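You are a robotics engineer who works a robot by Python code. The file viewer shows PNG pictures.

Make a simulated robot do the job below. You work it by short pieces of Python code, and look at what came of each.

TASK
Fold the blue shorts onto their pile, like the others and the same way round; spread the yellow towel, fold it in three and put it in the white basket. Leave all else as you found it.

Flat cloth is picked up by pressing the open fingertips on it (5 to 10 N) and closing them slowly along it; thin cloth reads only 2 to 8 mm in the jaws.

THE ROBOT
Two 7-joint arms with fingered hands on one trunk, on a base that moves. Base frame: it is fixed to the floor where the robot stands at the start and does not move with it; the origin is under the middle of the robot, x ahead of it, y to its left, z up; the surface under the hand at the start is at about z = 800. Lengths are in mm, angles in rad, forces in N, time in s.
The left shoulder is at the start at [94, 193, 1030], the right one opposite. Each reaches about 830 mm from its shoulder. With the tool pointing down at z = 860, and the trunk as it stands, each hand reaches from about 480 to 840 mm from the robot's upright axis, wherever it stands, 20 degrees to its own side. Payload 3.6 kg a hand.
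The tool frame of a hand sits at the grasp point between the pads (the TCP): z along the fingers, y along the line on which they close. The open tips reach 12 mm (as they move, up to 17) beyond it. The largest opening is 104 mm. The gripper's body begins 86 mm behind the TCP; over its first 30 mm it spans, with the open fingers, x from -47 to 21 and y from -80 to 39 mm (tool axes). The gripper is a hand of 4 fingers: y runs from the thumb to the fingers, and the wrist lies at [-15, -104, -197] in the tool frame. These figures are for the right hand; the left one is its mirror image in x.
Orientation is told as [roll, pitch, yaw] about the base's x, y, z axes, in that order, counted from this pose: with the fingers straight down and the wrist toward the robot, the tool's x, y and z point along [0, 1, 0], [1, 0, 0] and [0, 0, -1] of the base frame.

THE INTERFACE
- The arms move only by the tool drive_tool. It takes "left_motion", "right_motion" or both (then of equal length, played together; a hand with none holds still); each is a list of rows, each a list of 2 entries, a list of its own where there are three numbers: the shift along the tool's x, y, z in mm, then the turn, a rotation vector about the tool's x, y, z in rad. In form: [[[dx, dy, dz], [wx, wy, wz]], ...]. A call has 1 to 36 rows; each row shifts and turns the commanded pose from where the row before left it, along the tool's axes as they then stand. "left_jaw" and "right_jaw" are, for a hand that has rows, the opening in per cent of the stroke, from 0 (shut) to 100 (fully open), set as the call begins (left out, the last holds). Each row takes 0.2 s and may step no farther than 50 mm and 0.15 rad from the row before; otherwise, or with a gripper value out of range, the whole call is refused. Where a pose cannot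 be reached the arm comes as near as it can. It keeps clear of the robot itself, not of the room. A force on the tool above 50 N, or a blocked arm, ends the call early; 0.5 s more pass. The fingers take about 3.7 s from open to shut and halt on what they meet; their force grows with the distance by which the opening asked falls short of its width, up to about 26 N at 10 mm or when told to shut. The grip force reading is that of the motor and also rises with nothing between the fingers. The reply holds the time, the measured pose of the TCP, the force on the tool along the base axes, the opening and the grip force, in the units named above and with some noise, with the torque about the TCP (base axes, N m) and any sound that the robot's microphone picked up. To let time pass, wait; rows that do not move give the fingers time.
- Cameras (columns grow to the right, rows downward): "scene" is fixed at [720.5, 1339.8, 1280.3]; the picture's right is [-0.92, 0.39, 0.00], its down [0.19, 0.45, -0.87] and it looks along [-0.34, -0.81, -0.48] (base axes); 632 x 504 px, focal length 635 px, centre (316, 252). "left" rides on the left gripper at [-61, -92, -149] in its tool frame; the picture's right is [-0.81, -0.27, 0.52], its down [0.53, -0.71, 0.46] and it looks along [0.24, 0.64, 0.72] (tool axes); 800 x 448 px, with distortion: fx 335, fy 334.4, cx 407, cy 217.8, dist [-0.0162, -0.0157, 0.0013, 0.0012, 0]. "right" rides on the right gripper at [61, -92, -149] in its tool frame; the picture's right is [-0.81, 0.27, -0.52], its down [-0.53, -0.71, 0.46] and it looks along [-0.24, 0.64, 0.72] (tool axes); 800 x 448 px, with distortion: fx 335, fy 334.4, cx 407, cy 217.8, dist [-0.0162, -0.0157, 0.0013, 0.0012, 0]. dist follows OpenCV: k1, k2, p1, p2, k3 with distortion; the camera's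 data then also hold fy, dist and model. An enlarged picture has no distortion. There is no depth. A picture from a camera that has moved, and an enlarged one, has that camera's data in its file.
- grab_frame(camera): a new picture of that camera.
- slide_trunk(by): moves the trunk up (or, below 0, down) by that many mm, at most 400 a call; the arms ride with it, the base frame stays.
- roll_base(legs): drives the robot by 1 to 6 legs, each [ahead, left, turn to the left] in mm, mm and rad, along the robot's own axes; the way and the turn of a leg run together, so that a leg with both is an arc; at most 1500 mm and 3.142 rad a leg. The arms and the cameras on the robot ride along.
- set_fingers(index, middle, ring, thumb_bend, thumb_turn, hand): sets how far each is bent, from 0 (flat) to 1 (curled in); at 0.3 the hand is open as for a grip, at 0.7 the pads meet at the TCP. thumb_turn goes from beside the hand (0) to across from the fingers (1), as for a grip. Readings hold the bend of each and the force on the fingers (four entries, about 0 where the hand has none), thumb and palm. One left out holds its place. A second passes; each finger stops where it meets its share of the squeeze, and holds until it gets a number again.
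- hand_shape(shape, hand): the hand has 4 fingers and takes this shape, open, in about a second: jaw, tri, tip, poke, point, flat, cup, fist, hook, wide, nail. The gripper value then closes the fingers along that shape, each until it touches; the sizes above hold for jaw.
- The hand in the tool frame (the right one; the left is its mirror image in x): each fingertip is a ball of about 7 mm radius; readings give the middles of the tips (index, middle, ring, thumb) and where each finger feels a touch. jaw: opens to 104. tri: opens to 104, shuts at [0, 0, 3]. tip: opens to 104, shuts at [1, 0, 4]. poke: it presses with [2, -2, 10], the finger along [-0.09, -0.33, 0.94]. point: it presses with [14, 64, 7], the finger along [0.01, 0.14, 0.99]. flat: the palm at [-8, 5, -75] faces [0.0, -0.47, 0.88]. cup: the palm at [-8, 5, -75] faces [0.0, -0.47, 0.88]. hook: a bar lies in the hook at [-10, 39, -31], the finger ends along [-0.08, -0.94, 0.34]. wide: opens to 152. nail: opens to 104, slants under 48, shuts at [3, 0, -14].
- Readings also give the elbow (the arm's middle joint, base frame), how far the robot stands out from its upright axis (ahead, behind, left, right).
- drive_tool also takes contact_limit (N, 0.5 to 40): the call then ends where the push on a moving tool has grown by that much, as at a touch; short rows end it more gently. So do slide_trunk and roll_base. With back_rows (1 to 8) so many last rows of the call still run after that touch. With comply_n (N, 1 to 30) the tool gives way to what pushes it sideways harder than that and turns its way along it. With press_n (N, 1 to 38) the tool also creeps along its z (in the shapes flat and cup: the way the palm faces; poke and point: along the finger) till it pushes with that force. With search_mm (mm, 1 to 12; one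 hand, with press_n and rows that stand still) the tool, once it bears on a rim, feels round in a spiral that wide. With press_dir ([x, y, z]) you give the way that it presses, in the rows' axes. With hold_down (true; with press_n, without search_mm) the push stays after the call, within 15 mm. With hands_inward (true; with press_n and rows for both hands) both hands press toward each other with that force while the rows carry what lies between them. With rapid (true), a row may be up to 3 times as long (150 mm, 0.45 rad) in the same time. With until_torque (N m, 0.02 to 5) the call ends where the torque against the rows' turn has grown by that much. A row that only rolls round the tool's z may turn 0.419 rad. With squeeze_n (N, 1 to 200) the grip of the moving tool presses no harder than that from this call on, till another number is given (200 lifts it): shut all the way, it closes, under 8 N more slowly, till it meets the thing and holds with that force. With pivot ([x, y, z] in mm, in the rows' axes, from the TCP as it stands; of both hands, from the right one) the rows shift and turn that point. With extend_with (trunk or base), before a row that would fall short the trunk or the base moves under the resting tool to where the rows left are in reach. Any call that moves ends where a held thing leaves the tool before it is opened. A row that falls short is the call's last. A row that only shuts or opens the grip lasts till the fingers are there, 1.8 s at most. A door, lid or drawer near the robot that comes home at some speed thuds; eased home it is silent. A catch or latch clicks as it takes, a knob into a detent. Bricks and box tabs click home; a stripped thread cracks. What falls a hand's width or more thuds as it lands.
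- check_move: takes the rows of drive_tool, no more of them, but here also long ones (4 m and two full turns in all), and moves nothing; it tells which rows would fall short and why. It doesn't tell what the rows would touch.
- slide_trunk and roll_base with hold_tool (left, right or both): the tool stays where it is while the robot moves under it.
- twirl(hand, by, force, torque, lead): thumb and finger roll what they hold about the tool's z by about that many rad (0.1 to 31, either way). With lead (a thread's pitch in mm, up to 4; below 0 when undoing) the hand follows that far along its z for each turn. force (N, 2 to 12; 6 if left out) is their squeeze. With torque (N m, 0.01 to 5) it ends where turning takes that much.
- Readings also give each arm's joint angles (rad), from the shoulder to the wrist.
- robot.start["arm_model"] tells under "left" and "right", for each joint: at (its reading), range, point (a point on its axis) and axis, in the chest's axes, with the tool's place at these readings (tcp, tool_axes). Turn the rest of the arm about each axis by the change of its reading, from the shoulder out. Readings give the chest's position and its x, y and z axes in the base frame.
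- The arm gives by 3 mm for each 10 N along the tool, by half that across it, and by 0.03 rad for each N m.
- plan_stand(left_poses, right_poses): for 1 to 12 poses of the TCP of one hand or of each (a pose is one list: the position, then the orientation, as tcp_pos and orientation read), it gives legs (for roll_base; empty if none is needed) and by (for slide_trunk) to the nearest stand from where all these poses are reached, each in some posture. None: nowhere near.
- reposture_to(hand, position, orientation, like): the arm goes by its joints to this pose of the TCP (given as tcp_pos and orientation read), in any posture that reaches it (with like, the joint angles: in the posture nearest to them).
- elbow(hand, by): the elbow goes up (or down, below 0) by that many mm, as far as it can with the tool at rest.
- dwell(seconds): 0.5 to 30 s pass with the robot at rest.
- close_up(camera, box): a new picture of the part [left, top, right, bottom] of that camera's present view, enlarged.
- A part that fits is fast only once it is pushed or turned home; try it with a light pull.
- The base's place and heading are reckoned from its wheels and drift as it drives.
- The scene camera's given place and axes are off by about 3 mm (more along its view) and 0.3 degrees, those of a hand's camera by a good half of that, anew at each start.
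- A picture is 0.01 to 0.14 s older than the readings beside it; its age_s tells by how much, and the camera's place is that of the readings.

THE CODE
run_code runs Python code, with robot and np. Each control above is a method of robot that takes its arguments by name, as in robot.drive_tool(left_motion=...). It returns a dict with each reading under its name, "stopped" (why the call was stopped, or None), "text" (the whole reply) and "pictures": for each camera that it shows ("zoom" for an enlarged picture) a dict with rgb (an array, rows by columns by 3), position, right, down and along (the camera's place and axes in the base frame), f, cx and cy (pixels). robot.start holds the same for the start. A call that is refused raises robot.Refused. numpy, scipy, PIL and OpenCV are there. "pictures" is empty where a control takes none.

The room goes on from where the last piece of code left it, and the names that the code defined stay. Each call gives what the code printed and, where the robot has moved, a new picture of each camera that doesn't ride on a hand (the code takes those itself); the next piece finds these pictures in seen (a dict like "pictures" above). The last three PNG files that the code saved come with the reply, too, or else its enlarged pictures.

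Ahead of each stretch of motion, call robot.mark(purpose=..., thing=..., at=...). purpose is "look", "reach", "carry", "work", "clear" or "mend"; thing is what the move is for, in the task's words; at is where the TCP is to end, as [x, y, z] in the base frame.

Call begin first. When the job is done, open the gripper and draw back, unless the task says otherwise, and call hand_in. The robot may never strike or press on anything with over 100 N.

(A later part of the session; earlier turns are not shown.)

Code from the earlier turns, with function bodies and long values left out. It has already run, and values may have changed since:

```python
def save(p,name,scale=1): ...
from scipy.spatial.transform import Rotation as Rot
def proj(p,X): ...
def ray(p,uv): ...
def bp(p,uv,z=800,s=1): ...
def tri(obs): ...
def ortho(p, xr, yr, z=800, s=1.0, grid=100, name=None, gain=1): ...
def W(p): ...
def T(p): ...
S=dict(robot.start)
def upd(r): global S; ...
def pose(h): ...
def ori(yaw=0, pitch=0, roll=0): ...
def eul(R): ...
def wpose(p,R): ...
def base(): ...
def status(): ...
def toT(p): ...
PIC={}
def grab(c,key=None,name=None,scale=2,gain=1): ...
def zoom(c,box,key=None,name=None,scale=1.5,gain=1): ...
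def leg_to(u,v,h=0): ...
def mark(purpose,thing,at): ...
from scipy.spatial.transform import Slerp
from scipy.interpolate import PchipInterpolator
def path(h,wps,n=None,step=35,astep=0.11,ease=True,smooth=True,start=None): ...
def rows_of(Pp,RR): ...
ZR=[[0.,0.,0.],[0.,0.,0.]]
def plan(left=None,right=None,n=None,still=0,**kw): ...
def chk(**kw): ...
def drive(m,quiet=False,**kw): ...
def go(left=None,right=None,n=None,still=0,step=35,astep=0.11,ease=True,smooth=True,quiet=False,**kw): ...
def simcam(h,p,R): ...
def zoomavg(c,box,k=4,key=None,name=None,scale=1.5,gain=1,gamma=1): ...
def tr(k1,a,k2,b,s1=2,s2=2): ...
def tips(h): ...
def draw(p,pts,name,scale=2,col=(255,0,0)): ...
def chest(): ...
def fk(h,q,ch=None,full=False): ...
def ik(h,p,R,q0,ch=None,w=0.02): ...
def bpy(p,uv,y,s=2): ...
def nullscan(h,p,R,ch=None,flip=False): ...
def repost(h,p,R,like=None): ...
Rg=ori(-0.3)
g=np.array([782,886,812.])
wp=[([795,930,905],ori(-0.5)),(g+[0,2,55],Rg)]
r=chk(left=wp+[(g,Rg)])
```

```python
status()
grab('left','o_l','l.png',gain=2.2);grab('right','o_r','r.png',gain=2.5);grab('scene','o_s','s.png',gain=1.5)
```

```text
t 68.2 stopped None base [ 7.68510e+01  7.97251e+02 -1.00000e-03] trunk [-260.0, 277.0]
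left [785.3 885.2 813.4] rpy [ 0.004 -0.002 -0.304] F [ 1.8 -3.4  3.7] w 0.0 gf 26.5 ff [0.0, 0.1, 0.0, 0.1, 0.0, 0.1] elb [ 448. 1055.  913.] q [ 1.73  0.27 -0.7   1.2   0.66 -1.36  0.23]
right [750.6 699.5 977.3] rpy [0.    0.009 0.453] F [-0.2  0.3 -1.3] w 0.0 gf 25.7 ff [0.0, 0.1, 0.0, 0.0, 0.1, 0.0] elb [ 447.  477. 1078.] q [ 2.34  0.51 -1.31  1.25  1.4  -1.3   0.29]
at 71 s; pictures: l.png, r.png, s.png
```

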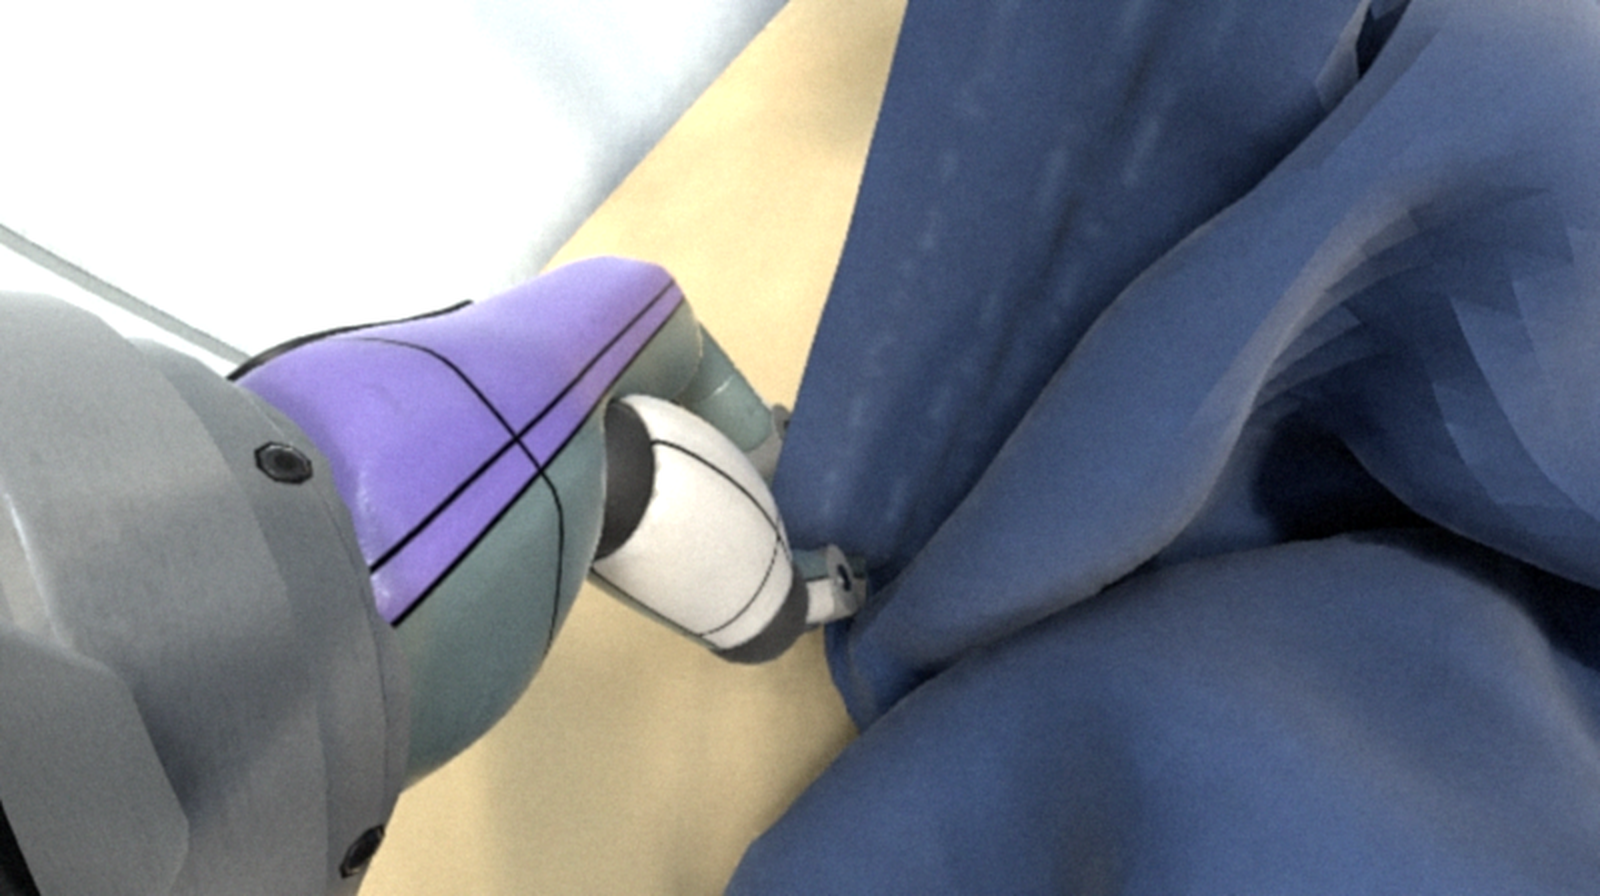

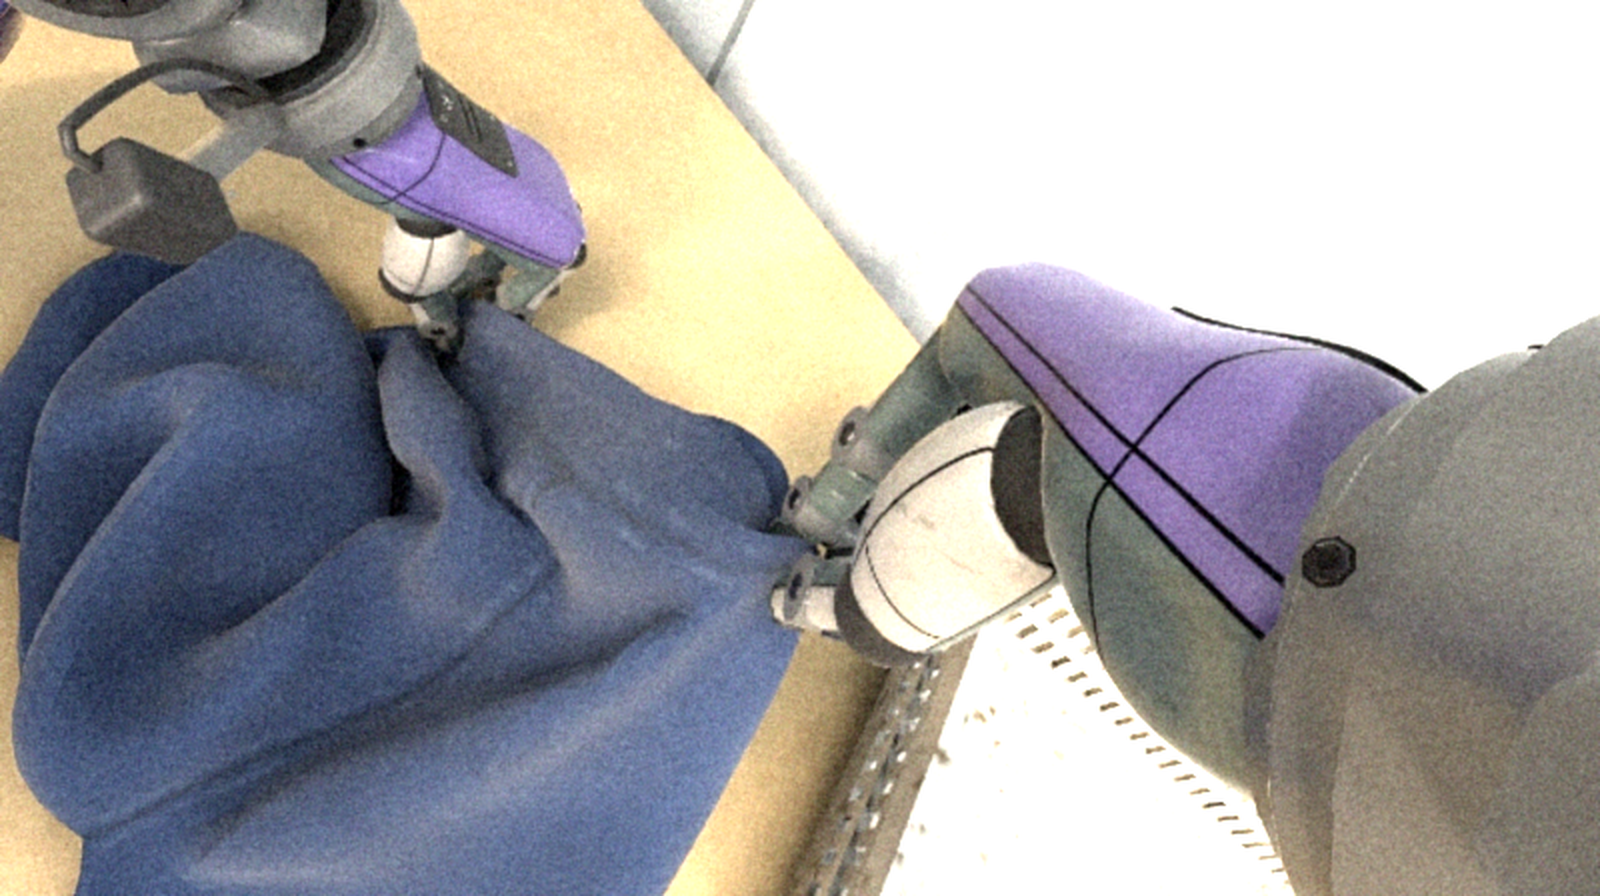

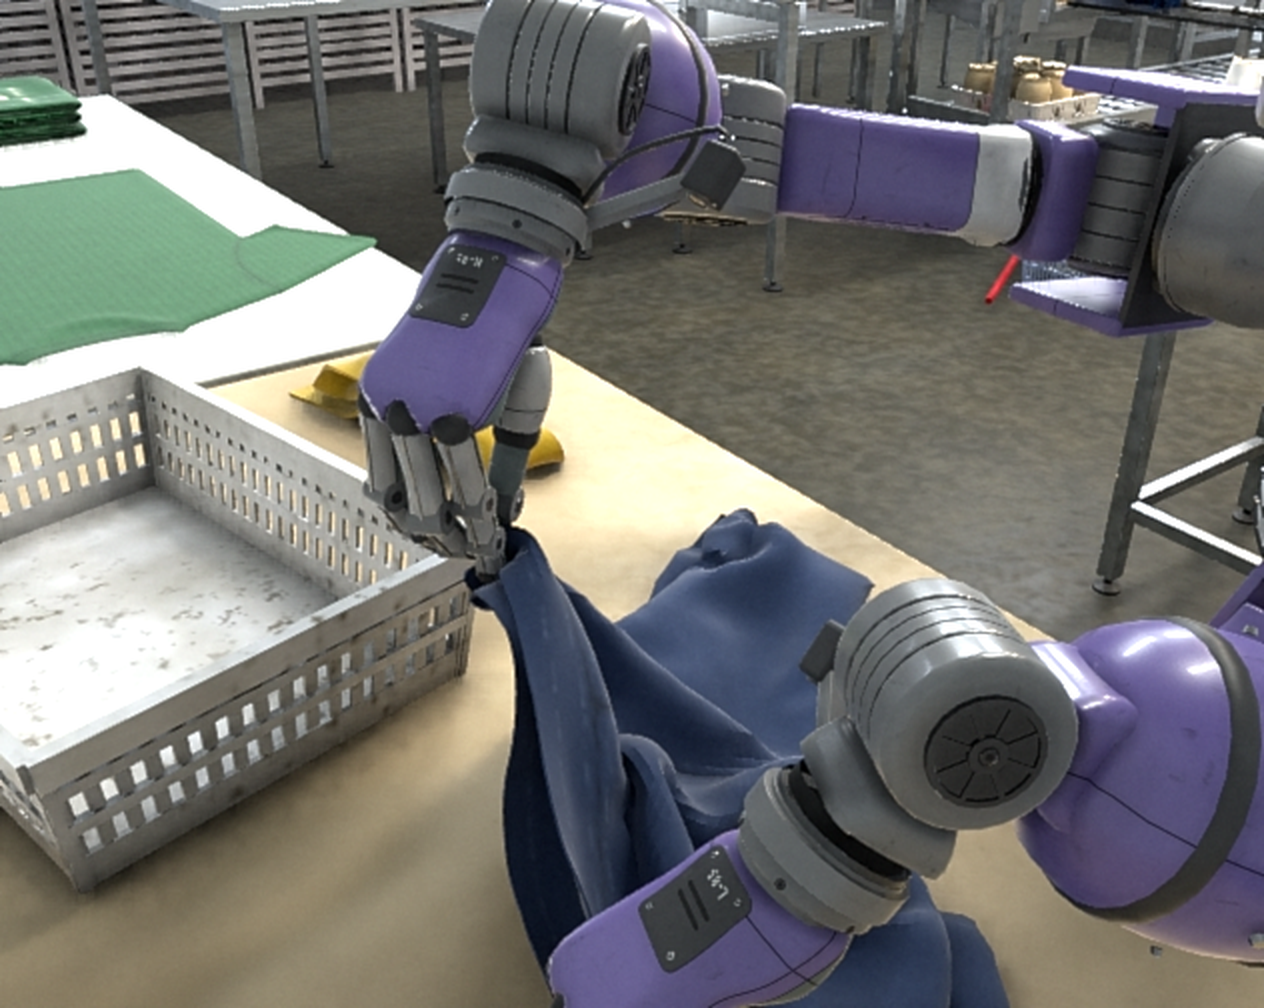

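```python
wl=[([788,920,900],ori(-0.2)),([790,975,950],ori(-0.1)),([790,1030,935],ori(-0.1)),([790,1095,905],ori(-0.1))]
wr=[([755,705,975],ori(0.4)),([765,745,950],ori(0.3)),([775,800,890],ori(0.2)),([780,870,838],ori(0.15))]
# same timing for both hands
def go2(wl,wr,ns,still=0,check=False,**kw):
    out={}
    t=np.concatenate([[0],np.cumsum(ns)]);tt=np.arange(t[-1]+1,dtype=float)
    N=t[-1];w=np.ones(N)
    if N>=5 and kw.pop('ease',True): w[0]=w[-1]=0.5
    tt=np.clip(np.concatenate([[0],np.cumsum(w)])/w.sum()*N,0,N)
    for h,wp in (('left',wl),('right',wr)):
        if wp is None: continue
        p0,Rr=pose(h);ps=np.array([p0]+[np.array(a[0],float) for a in wp]);Rs=[Rr]+[a[1] for a in wp]
        out[h+'_motion']=rows_of(PchipInterpolator(t,ps)(tt),Slerp(t,Rot.from_matrix(Rs))(tt).as_matrix())+[ZR]*still
    mx=max(np.linalg.norm(r[0]) for m in out.values() for r in m);ma=max(np.linalg.norm(r[1]) for m in out.values() for r in m)
    if mx>49.9 or ma>0.149: print('too fast',mx,ma);return None
    r=robot.check_move(**out)
    ok='every row' in r['text']
    if check or not ok: print(round(mx),round(ma,2),r['text'][:700]);return ok if check else None
    return drive(out,**kw)
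mark('work','blue shorts',wr[-1][0])
go2(wl,wr,[4,3,4,5])
grab('left','p_l','l.png',gain=2.2);grab('scene','p_s','s.png',gain=1.5)
```

```text
t 74.6 stopped None base [ 7.6949e+01  7.9723e+02 -1.0000e-03] trunk [-260.0, 277.0]
left [ 789.4 1095.3  902.8] rpy [-0.002  0.009 -0.1  ] F [-0.  -0.6 -0.6] w 0.0 gf 26.1 ff [0.1, 0.0, 0.1, 0.0, 0.1, 0.0] elb [ 433. 1141.  968.] q [ 1.87  0.55 -0.53  1.09  0.78 -1.48  0.05]
right [780.3 869.8 838.2] rpy [0.    0.    0.155] F [ 0.2 -0.3  0.3] w 0.0 gf 25.3 ff [0.1, 0.0, 0.1, 0.0, 0.0, 0.0] elb [ 477.  632. 1025.] q [ 2.17  0.   -1.49  0.91  1.03 -1.15  0.83]
at 75 s; pictures: scene, l.png, s.png
```

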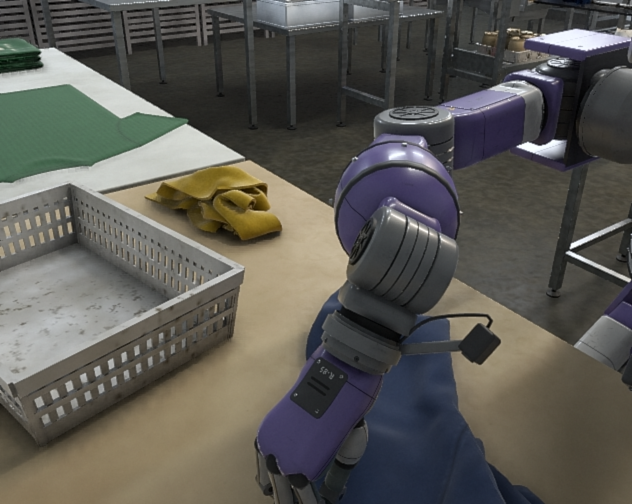

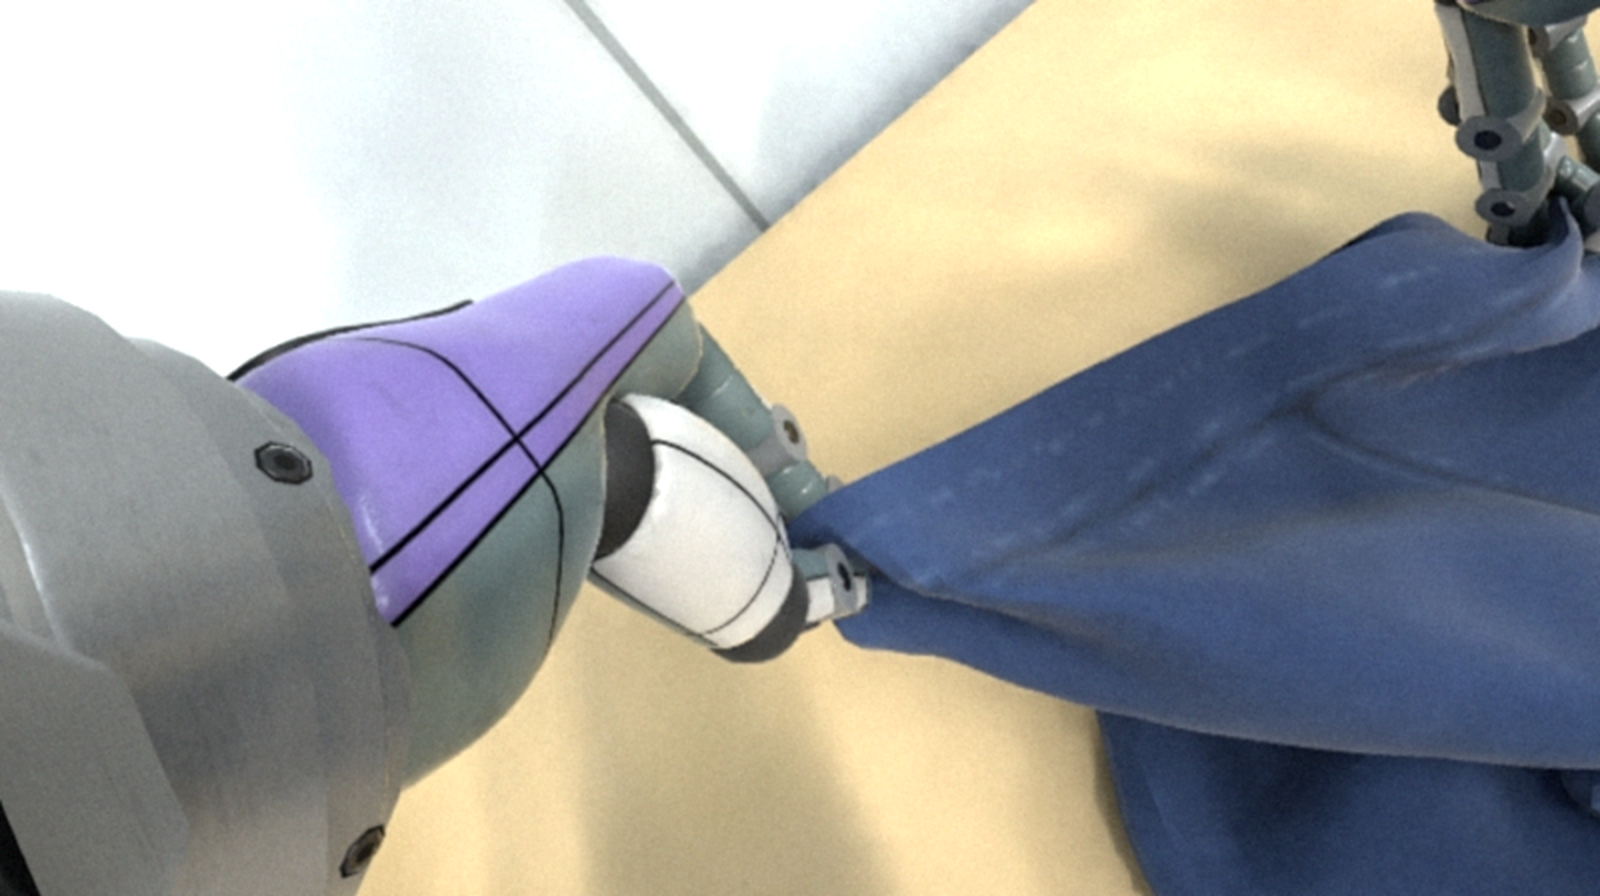

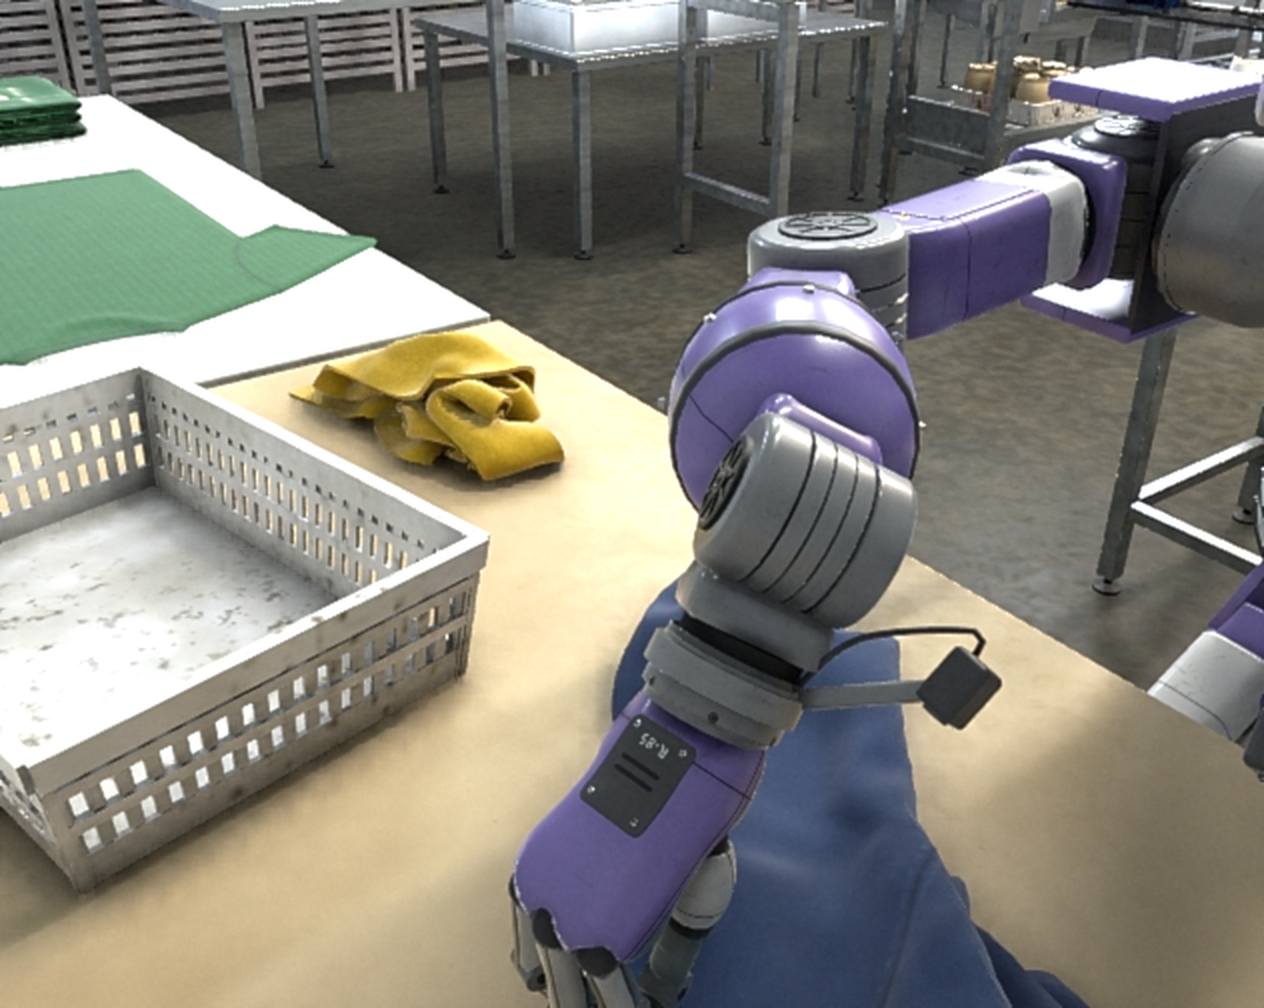

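```python
mark('clear','blue shorts',[775,770,920])
drive({'right_motion':[ZR]*2},right_jaw=45,quiet=True)
go(right=[([782,860,885],ori(0.15)),([780,770,920],ori(0.2))],step=28)
grab('right','q_r','r.png',gain=2.5);grab('left','q_l','l.png',gain=2.2)
p=zoomavg('scene',[230,330,490,504],key='q_s',name='z1.png',scale=2,gain=2.5)
```

```text
t 78.0 stopped None base [ 7.68510e+01  7.97251e+02 -1.00000e-03] trunk [-260.0, 277.0]
left [ 789.4 1095.3  902.6] rpy [-0.003  0.009 -0.1  ] F [ 0.  -0.4 -0.5] w 0.0 gf 25.9 ff [0.0, 0.0, 0.0, 0.0, 0.0, 0.0] elb [ 433. 1142.  967.] q [ 1.88  0.55 -0.52  1.09  0.78 -1.49  0.05]
right [779.2 770.1 919.8] rpy [0.    0.004 0.195] F [-0.2  0.2 -0.1] w 47.4 gf 0.0 ff [0.1, 0.0, 0.0, 0.0, 0.0, 0.0] elb [ 471.  543. 1060.] q [ 2.28  0.29 -1.4   1.13  1.17 -1.26  0.67]
at 78 s; pictures: scene, r.png, l.png, z1.png
```

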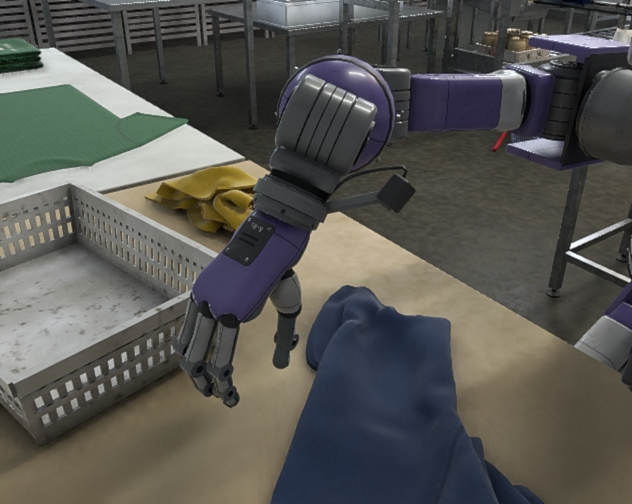

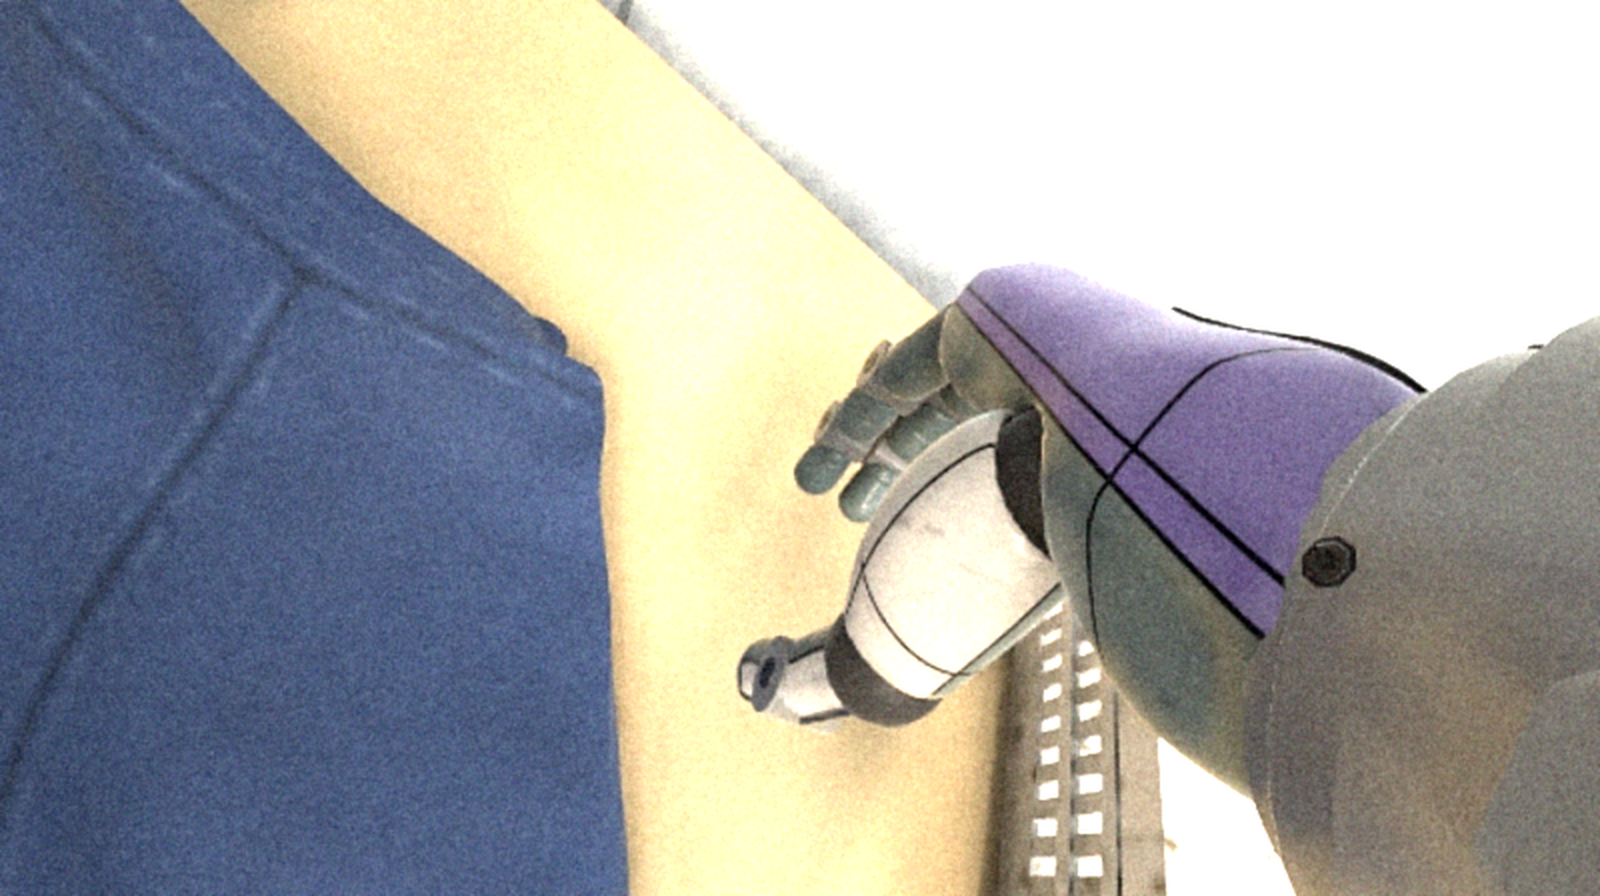

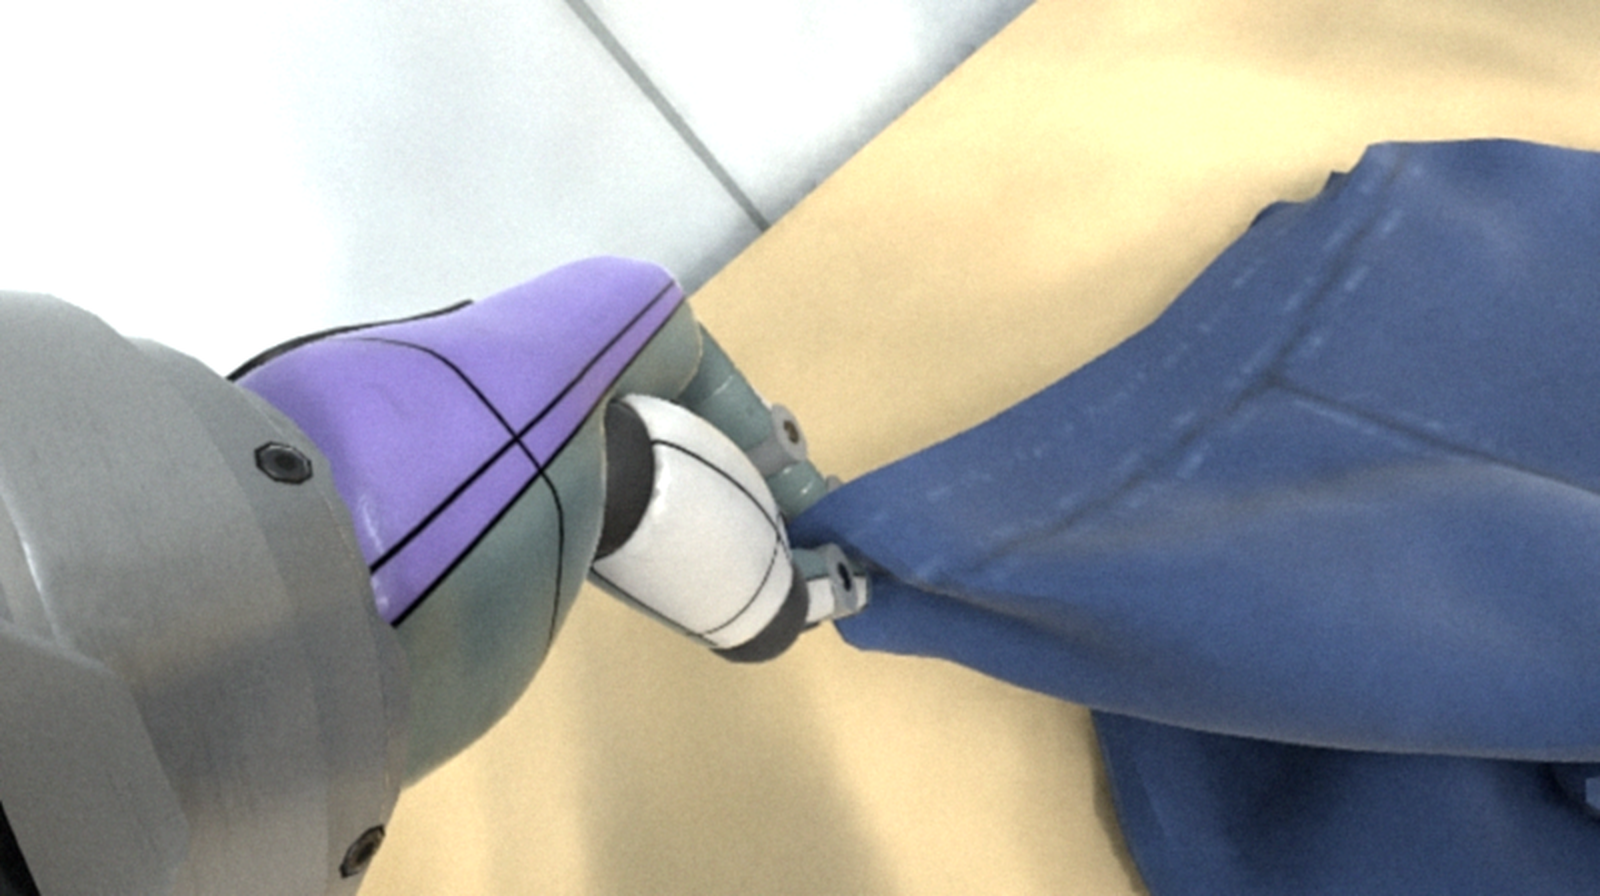

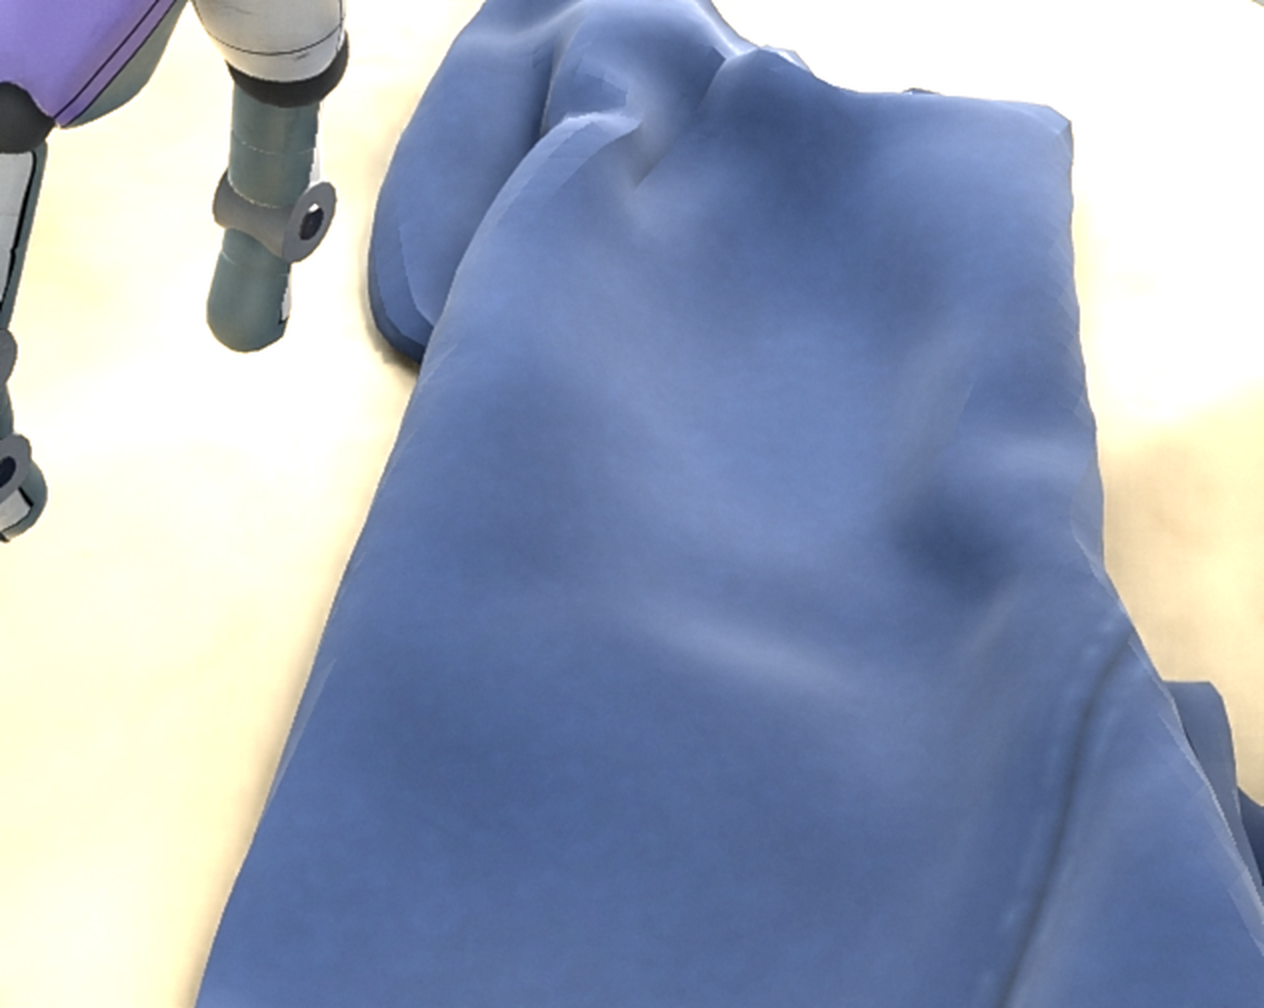

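```python
mark('work','blue shorts',[680,1020,1270])
r=upd(robot.slide_trunk(by=200));status();print(S['chest position'],S['chest axes'],np.round(fk('left',np.array(S['left_joint angles']),full=True)[2][1]))
wl=[([680,1020,1270],ori(-0.2,-0.5))];wr=[([620,730,1000],ori(0.5,-0.4))]
print(go2(wl,wr,[9],check=True))
grab('right','r_r','r.png',gain=2.5)
```

```text
t 81.2 stopped None base [ 7.6949e+01  7.9723e+02 -1.0000e-03] trunk [-460.0, 77.0]
left [ 790.3 1095.4 1100.6] rpy [-0.003  0.007 -0.1  ] F [ 0.2 -0.2 -1.1] w 0.0 gf 26.1 ff [0.0, 0.1, 0.0, 0.0, 0.1, 0.0] elb [ 420. 1091. 1196.] q [ 1.74  0.36 -0.35  0.72  0.56 -1.39 -0.15]
right [ 779.9  770.  1117.6] rpy [-0.002  0.004  0.195] F [-0.  -0.1  0. ] w 47.4 gf 0.1 ff [0.0, 0.1, 0.1, 0.0, 0.0, 0.0] elb [ 437.  612. 1217.] q [ 1.84  0.04 -0.82  0.78  0.7  -1.38  0.33]
[-67.5, 801.8, 1239.7] [[0.9063, 0.1988, -0.3728], [-0.2143, 0.9768, 0.0], [0.3642, 0.0799, 0.9279]] [ 125.  990. 1232.]
27 0.06 every row is in reach
left fingertips at the last pose, as now bent (base frame): [[447.0, 1135.0, 1269.0], [448.0, 1153.0, 1269.0], [444.0, 1169.0, 1271.0], [438.0, 1141.0, 1266.0]]
right fingertips at the last pose, as now bent (base frame): [[467.0, 871.0, 1010.0], [478.0, 858.0, 1010.0], [488.0, 845.0, 1014.0], [428.0, 829.0, 987.0]]
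True
at 81 s; pictures: scene, r.png
```

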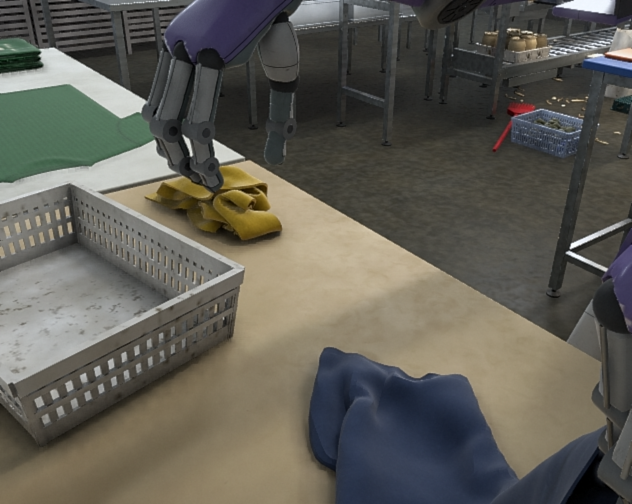

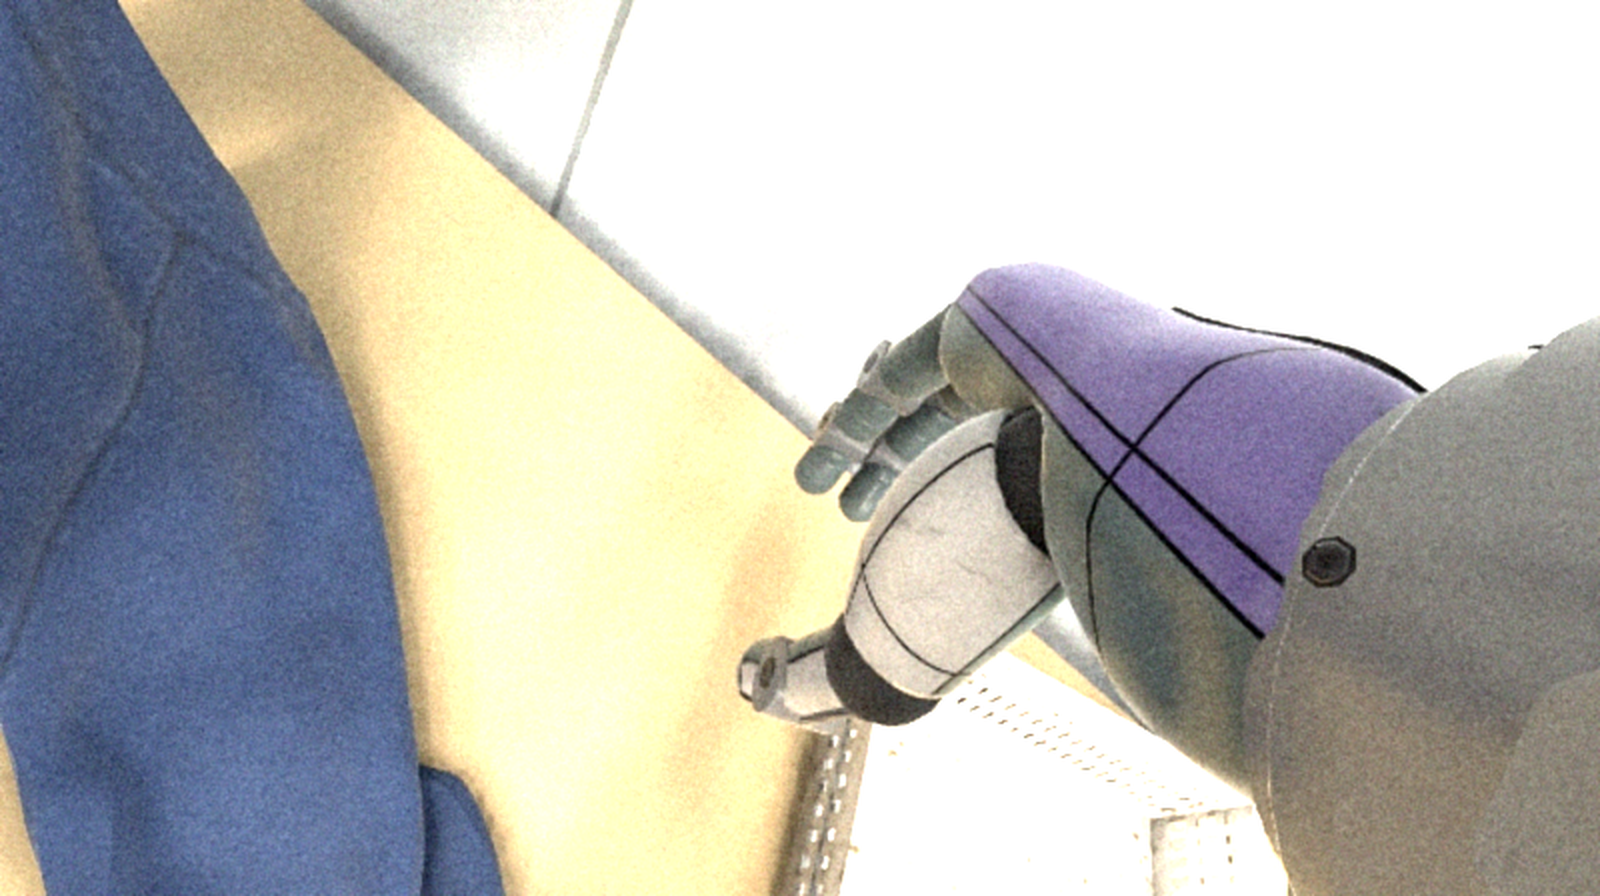

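```python
wl=[([720,1030,1250],ori(-0.2,-0.4)),([640,930,1340],ori(-0.3,-0.7))];wr=[([680,680,1080],ori(0.4,-0.2)),([620,650,1030],ori(0.6,-0.5))]
mark('work','blue shorts',wl[-1][0])
go2(wl,wr,[7,6])
grab('right','r_r','r.png',gain=2.5);grab('scene','r_s','s.png',gain=2)
```

```text
t 84.4 stopped None base [ 7.6949e+01  7.9723e+02 -1.0000e-03] trunk [-460.0, 77.0]
left [ 639.   929.6 1341.2] rpy [ 0.    -0.7   -0.294] F [ 0.4 -0.2 -2. ] w 0.0 gf 25.8 ff [0.1, 0.1, 0.1, 0.0, 0.0, 0.1] elb [ 411. 1091. 1151.] q [ 1.58  0.35 -0.22  2.    0.58 -1.67  0.31]
right [ 620.   649.5 1031.4] rpy [-0.003 -0.505  0.603] F [-0.3 -0.2 -0.2] w 47.4 gf 0.1 ff [0.0, 0.0, 0.0, 0.0, 0.0, 0.1] elb [ 250.  372. 1064.] q [ 0.9   0.88 -0.49  2.04  0.94 -0.79  0.15]
at 85 s; pictures: scene, r.png, s.png
```

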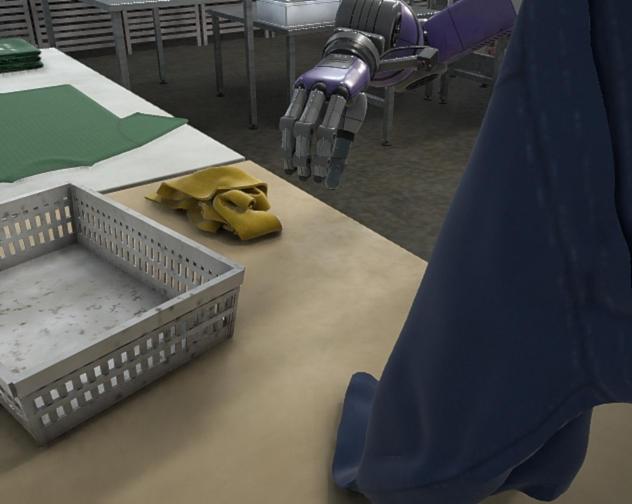

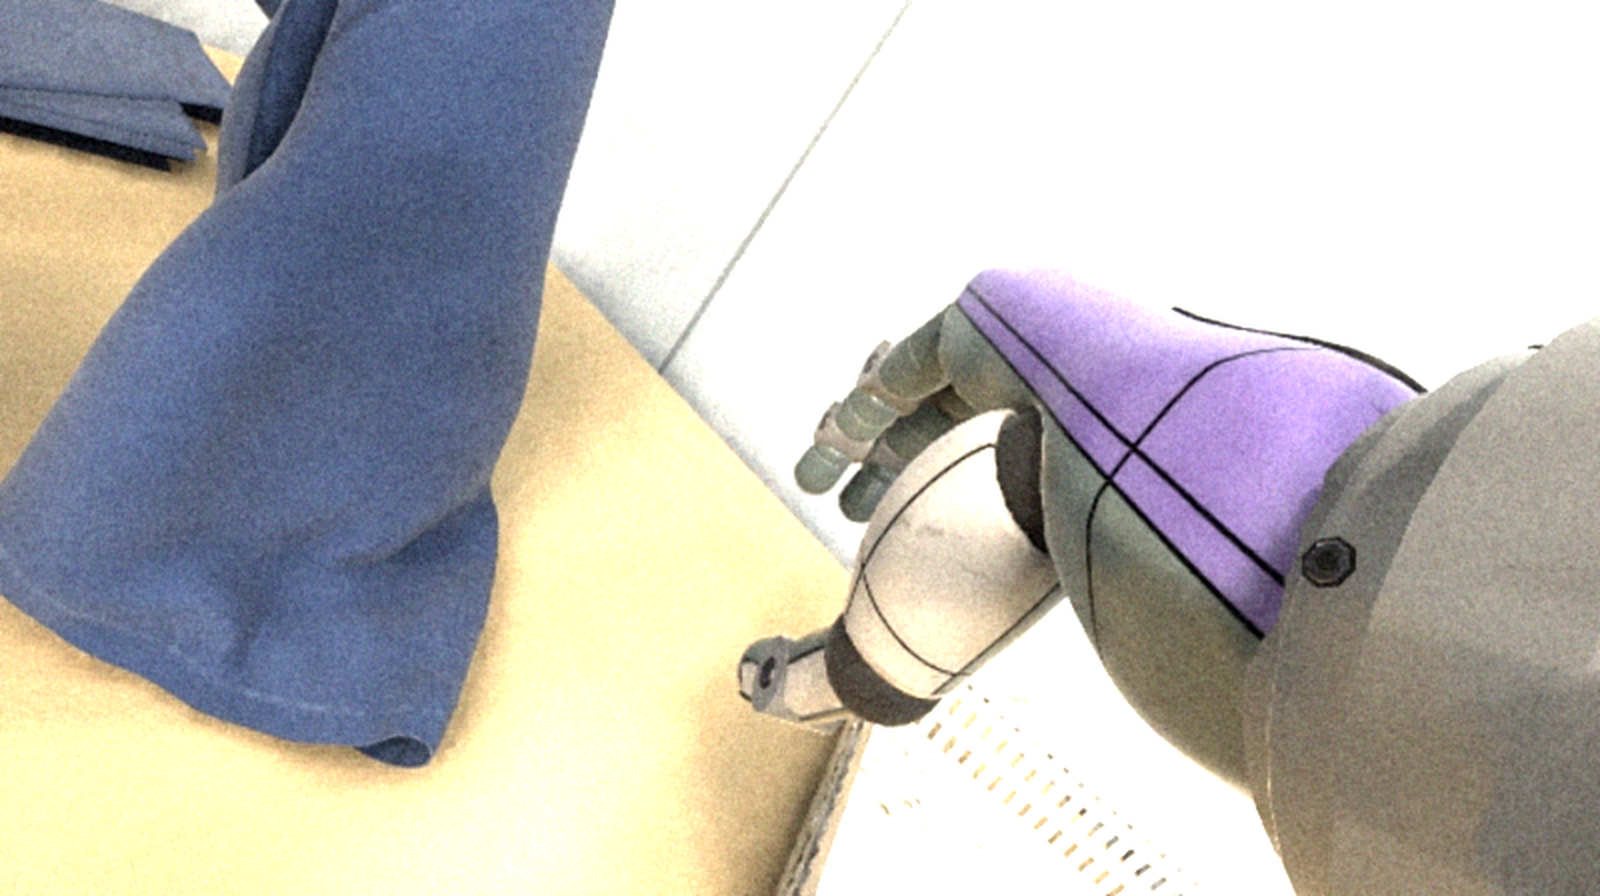

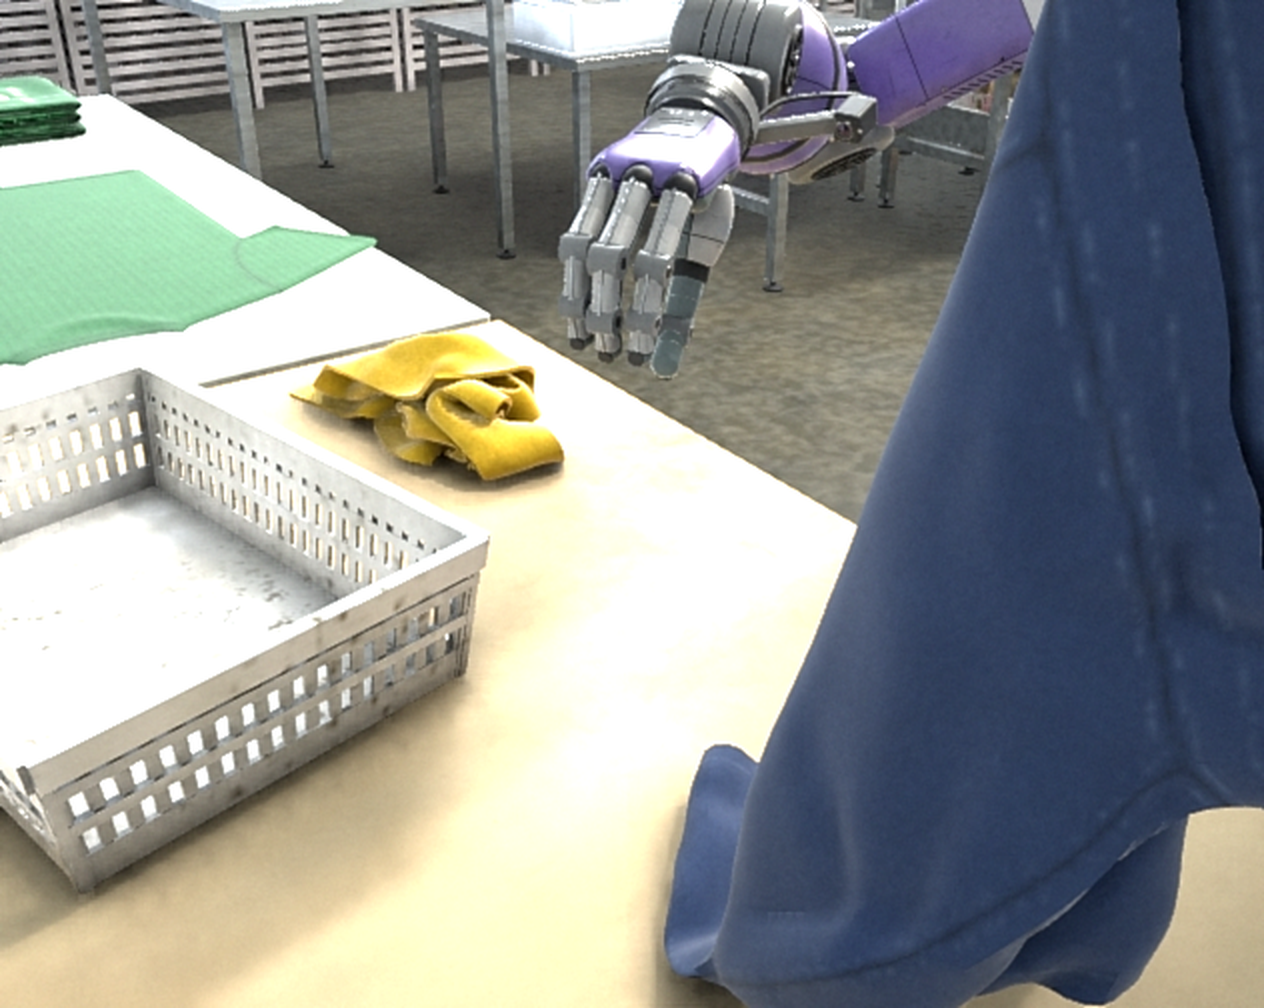

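```python
grab('left','r_l','l.png',gain=2.5)
p=zoomavg('scene',[440,0,632,504],key='r_sz',name='z1.png',scale=2,gain=3.5)
p=zoomavg('right',[0,0,140,110],key='r_rz',name='z2.png',scale=2,gain=3)
for uv in [(430,765),(0,595)]: print(bp(PIC['r_r'],uv,805,2))
```

```text
[643.97749451 725.74791052 805.        ]
[526.95093138 863.66409867 805.        ]
at 89 s; pictures: l.png, z1.png, z2.png
```

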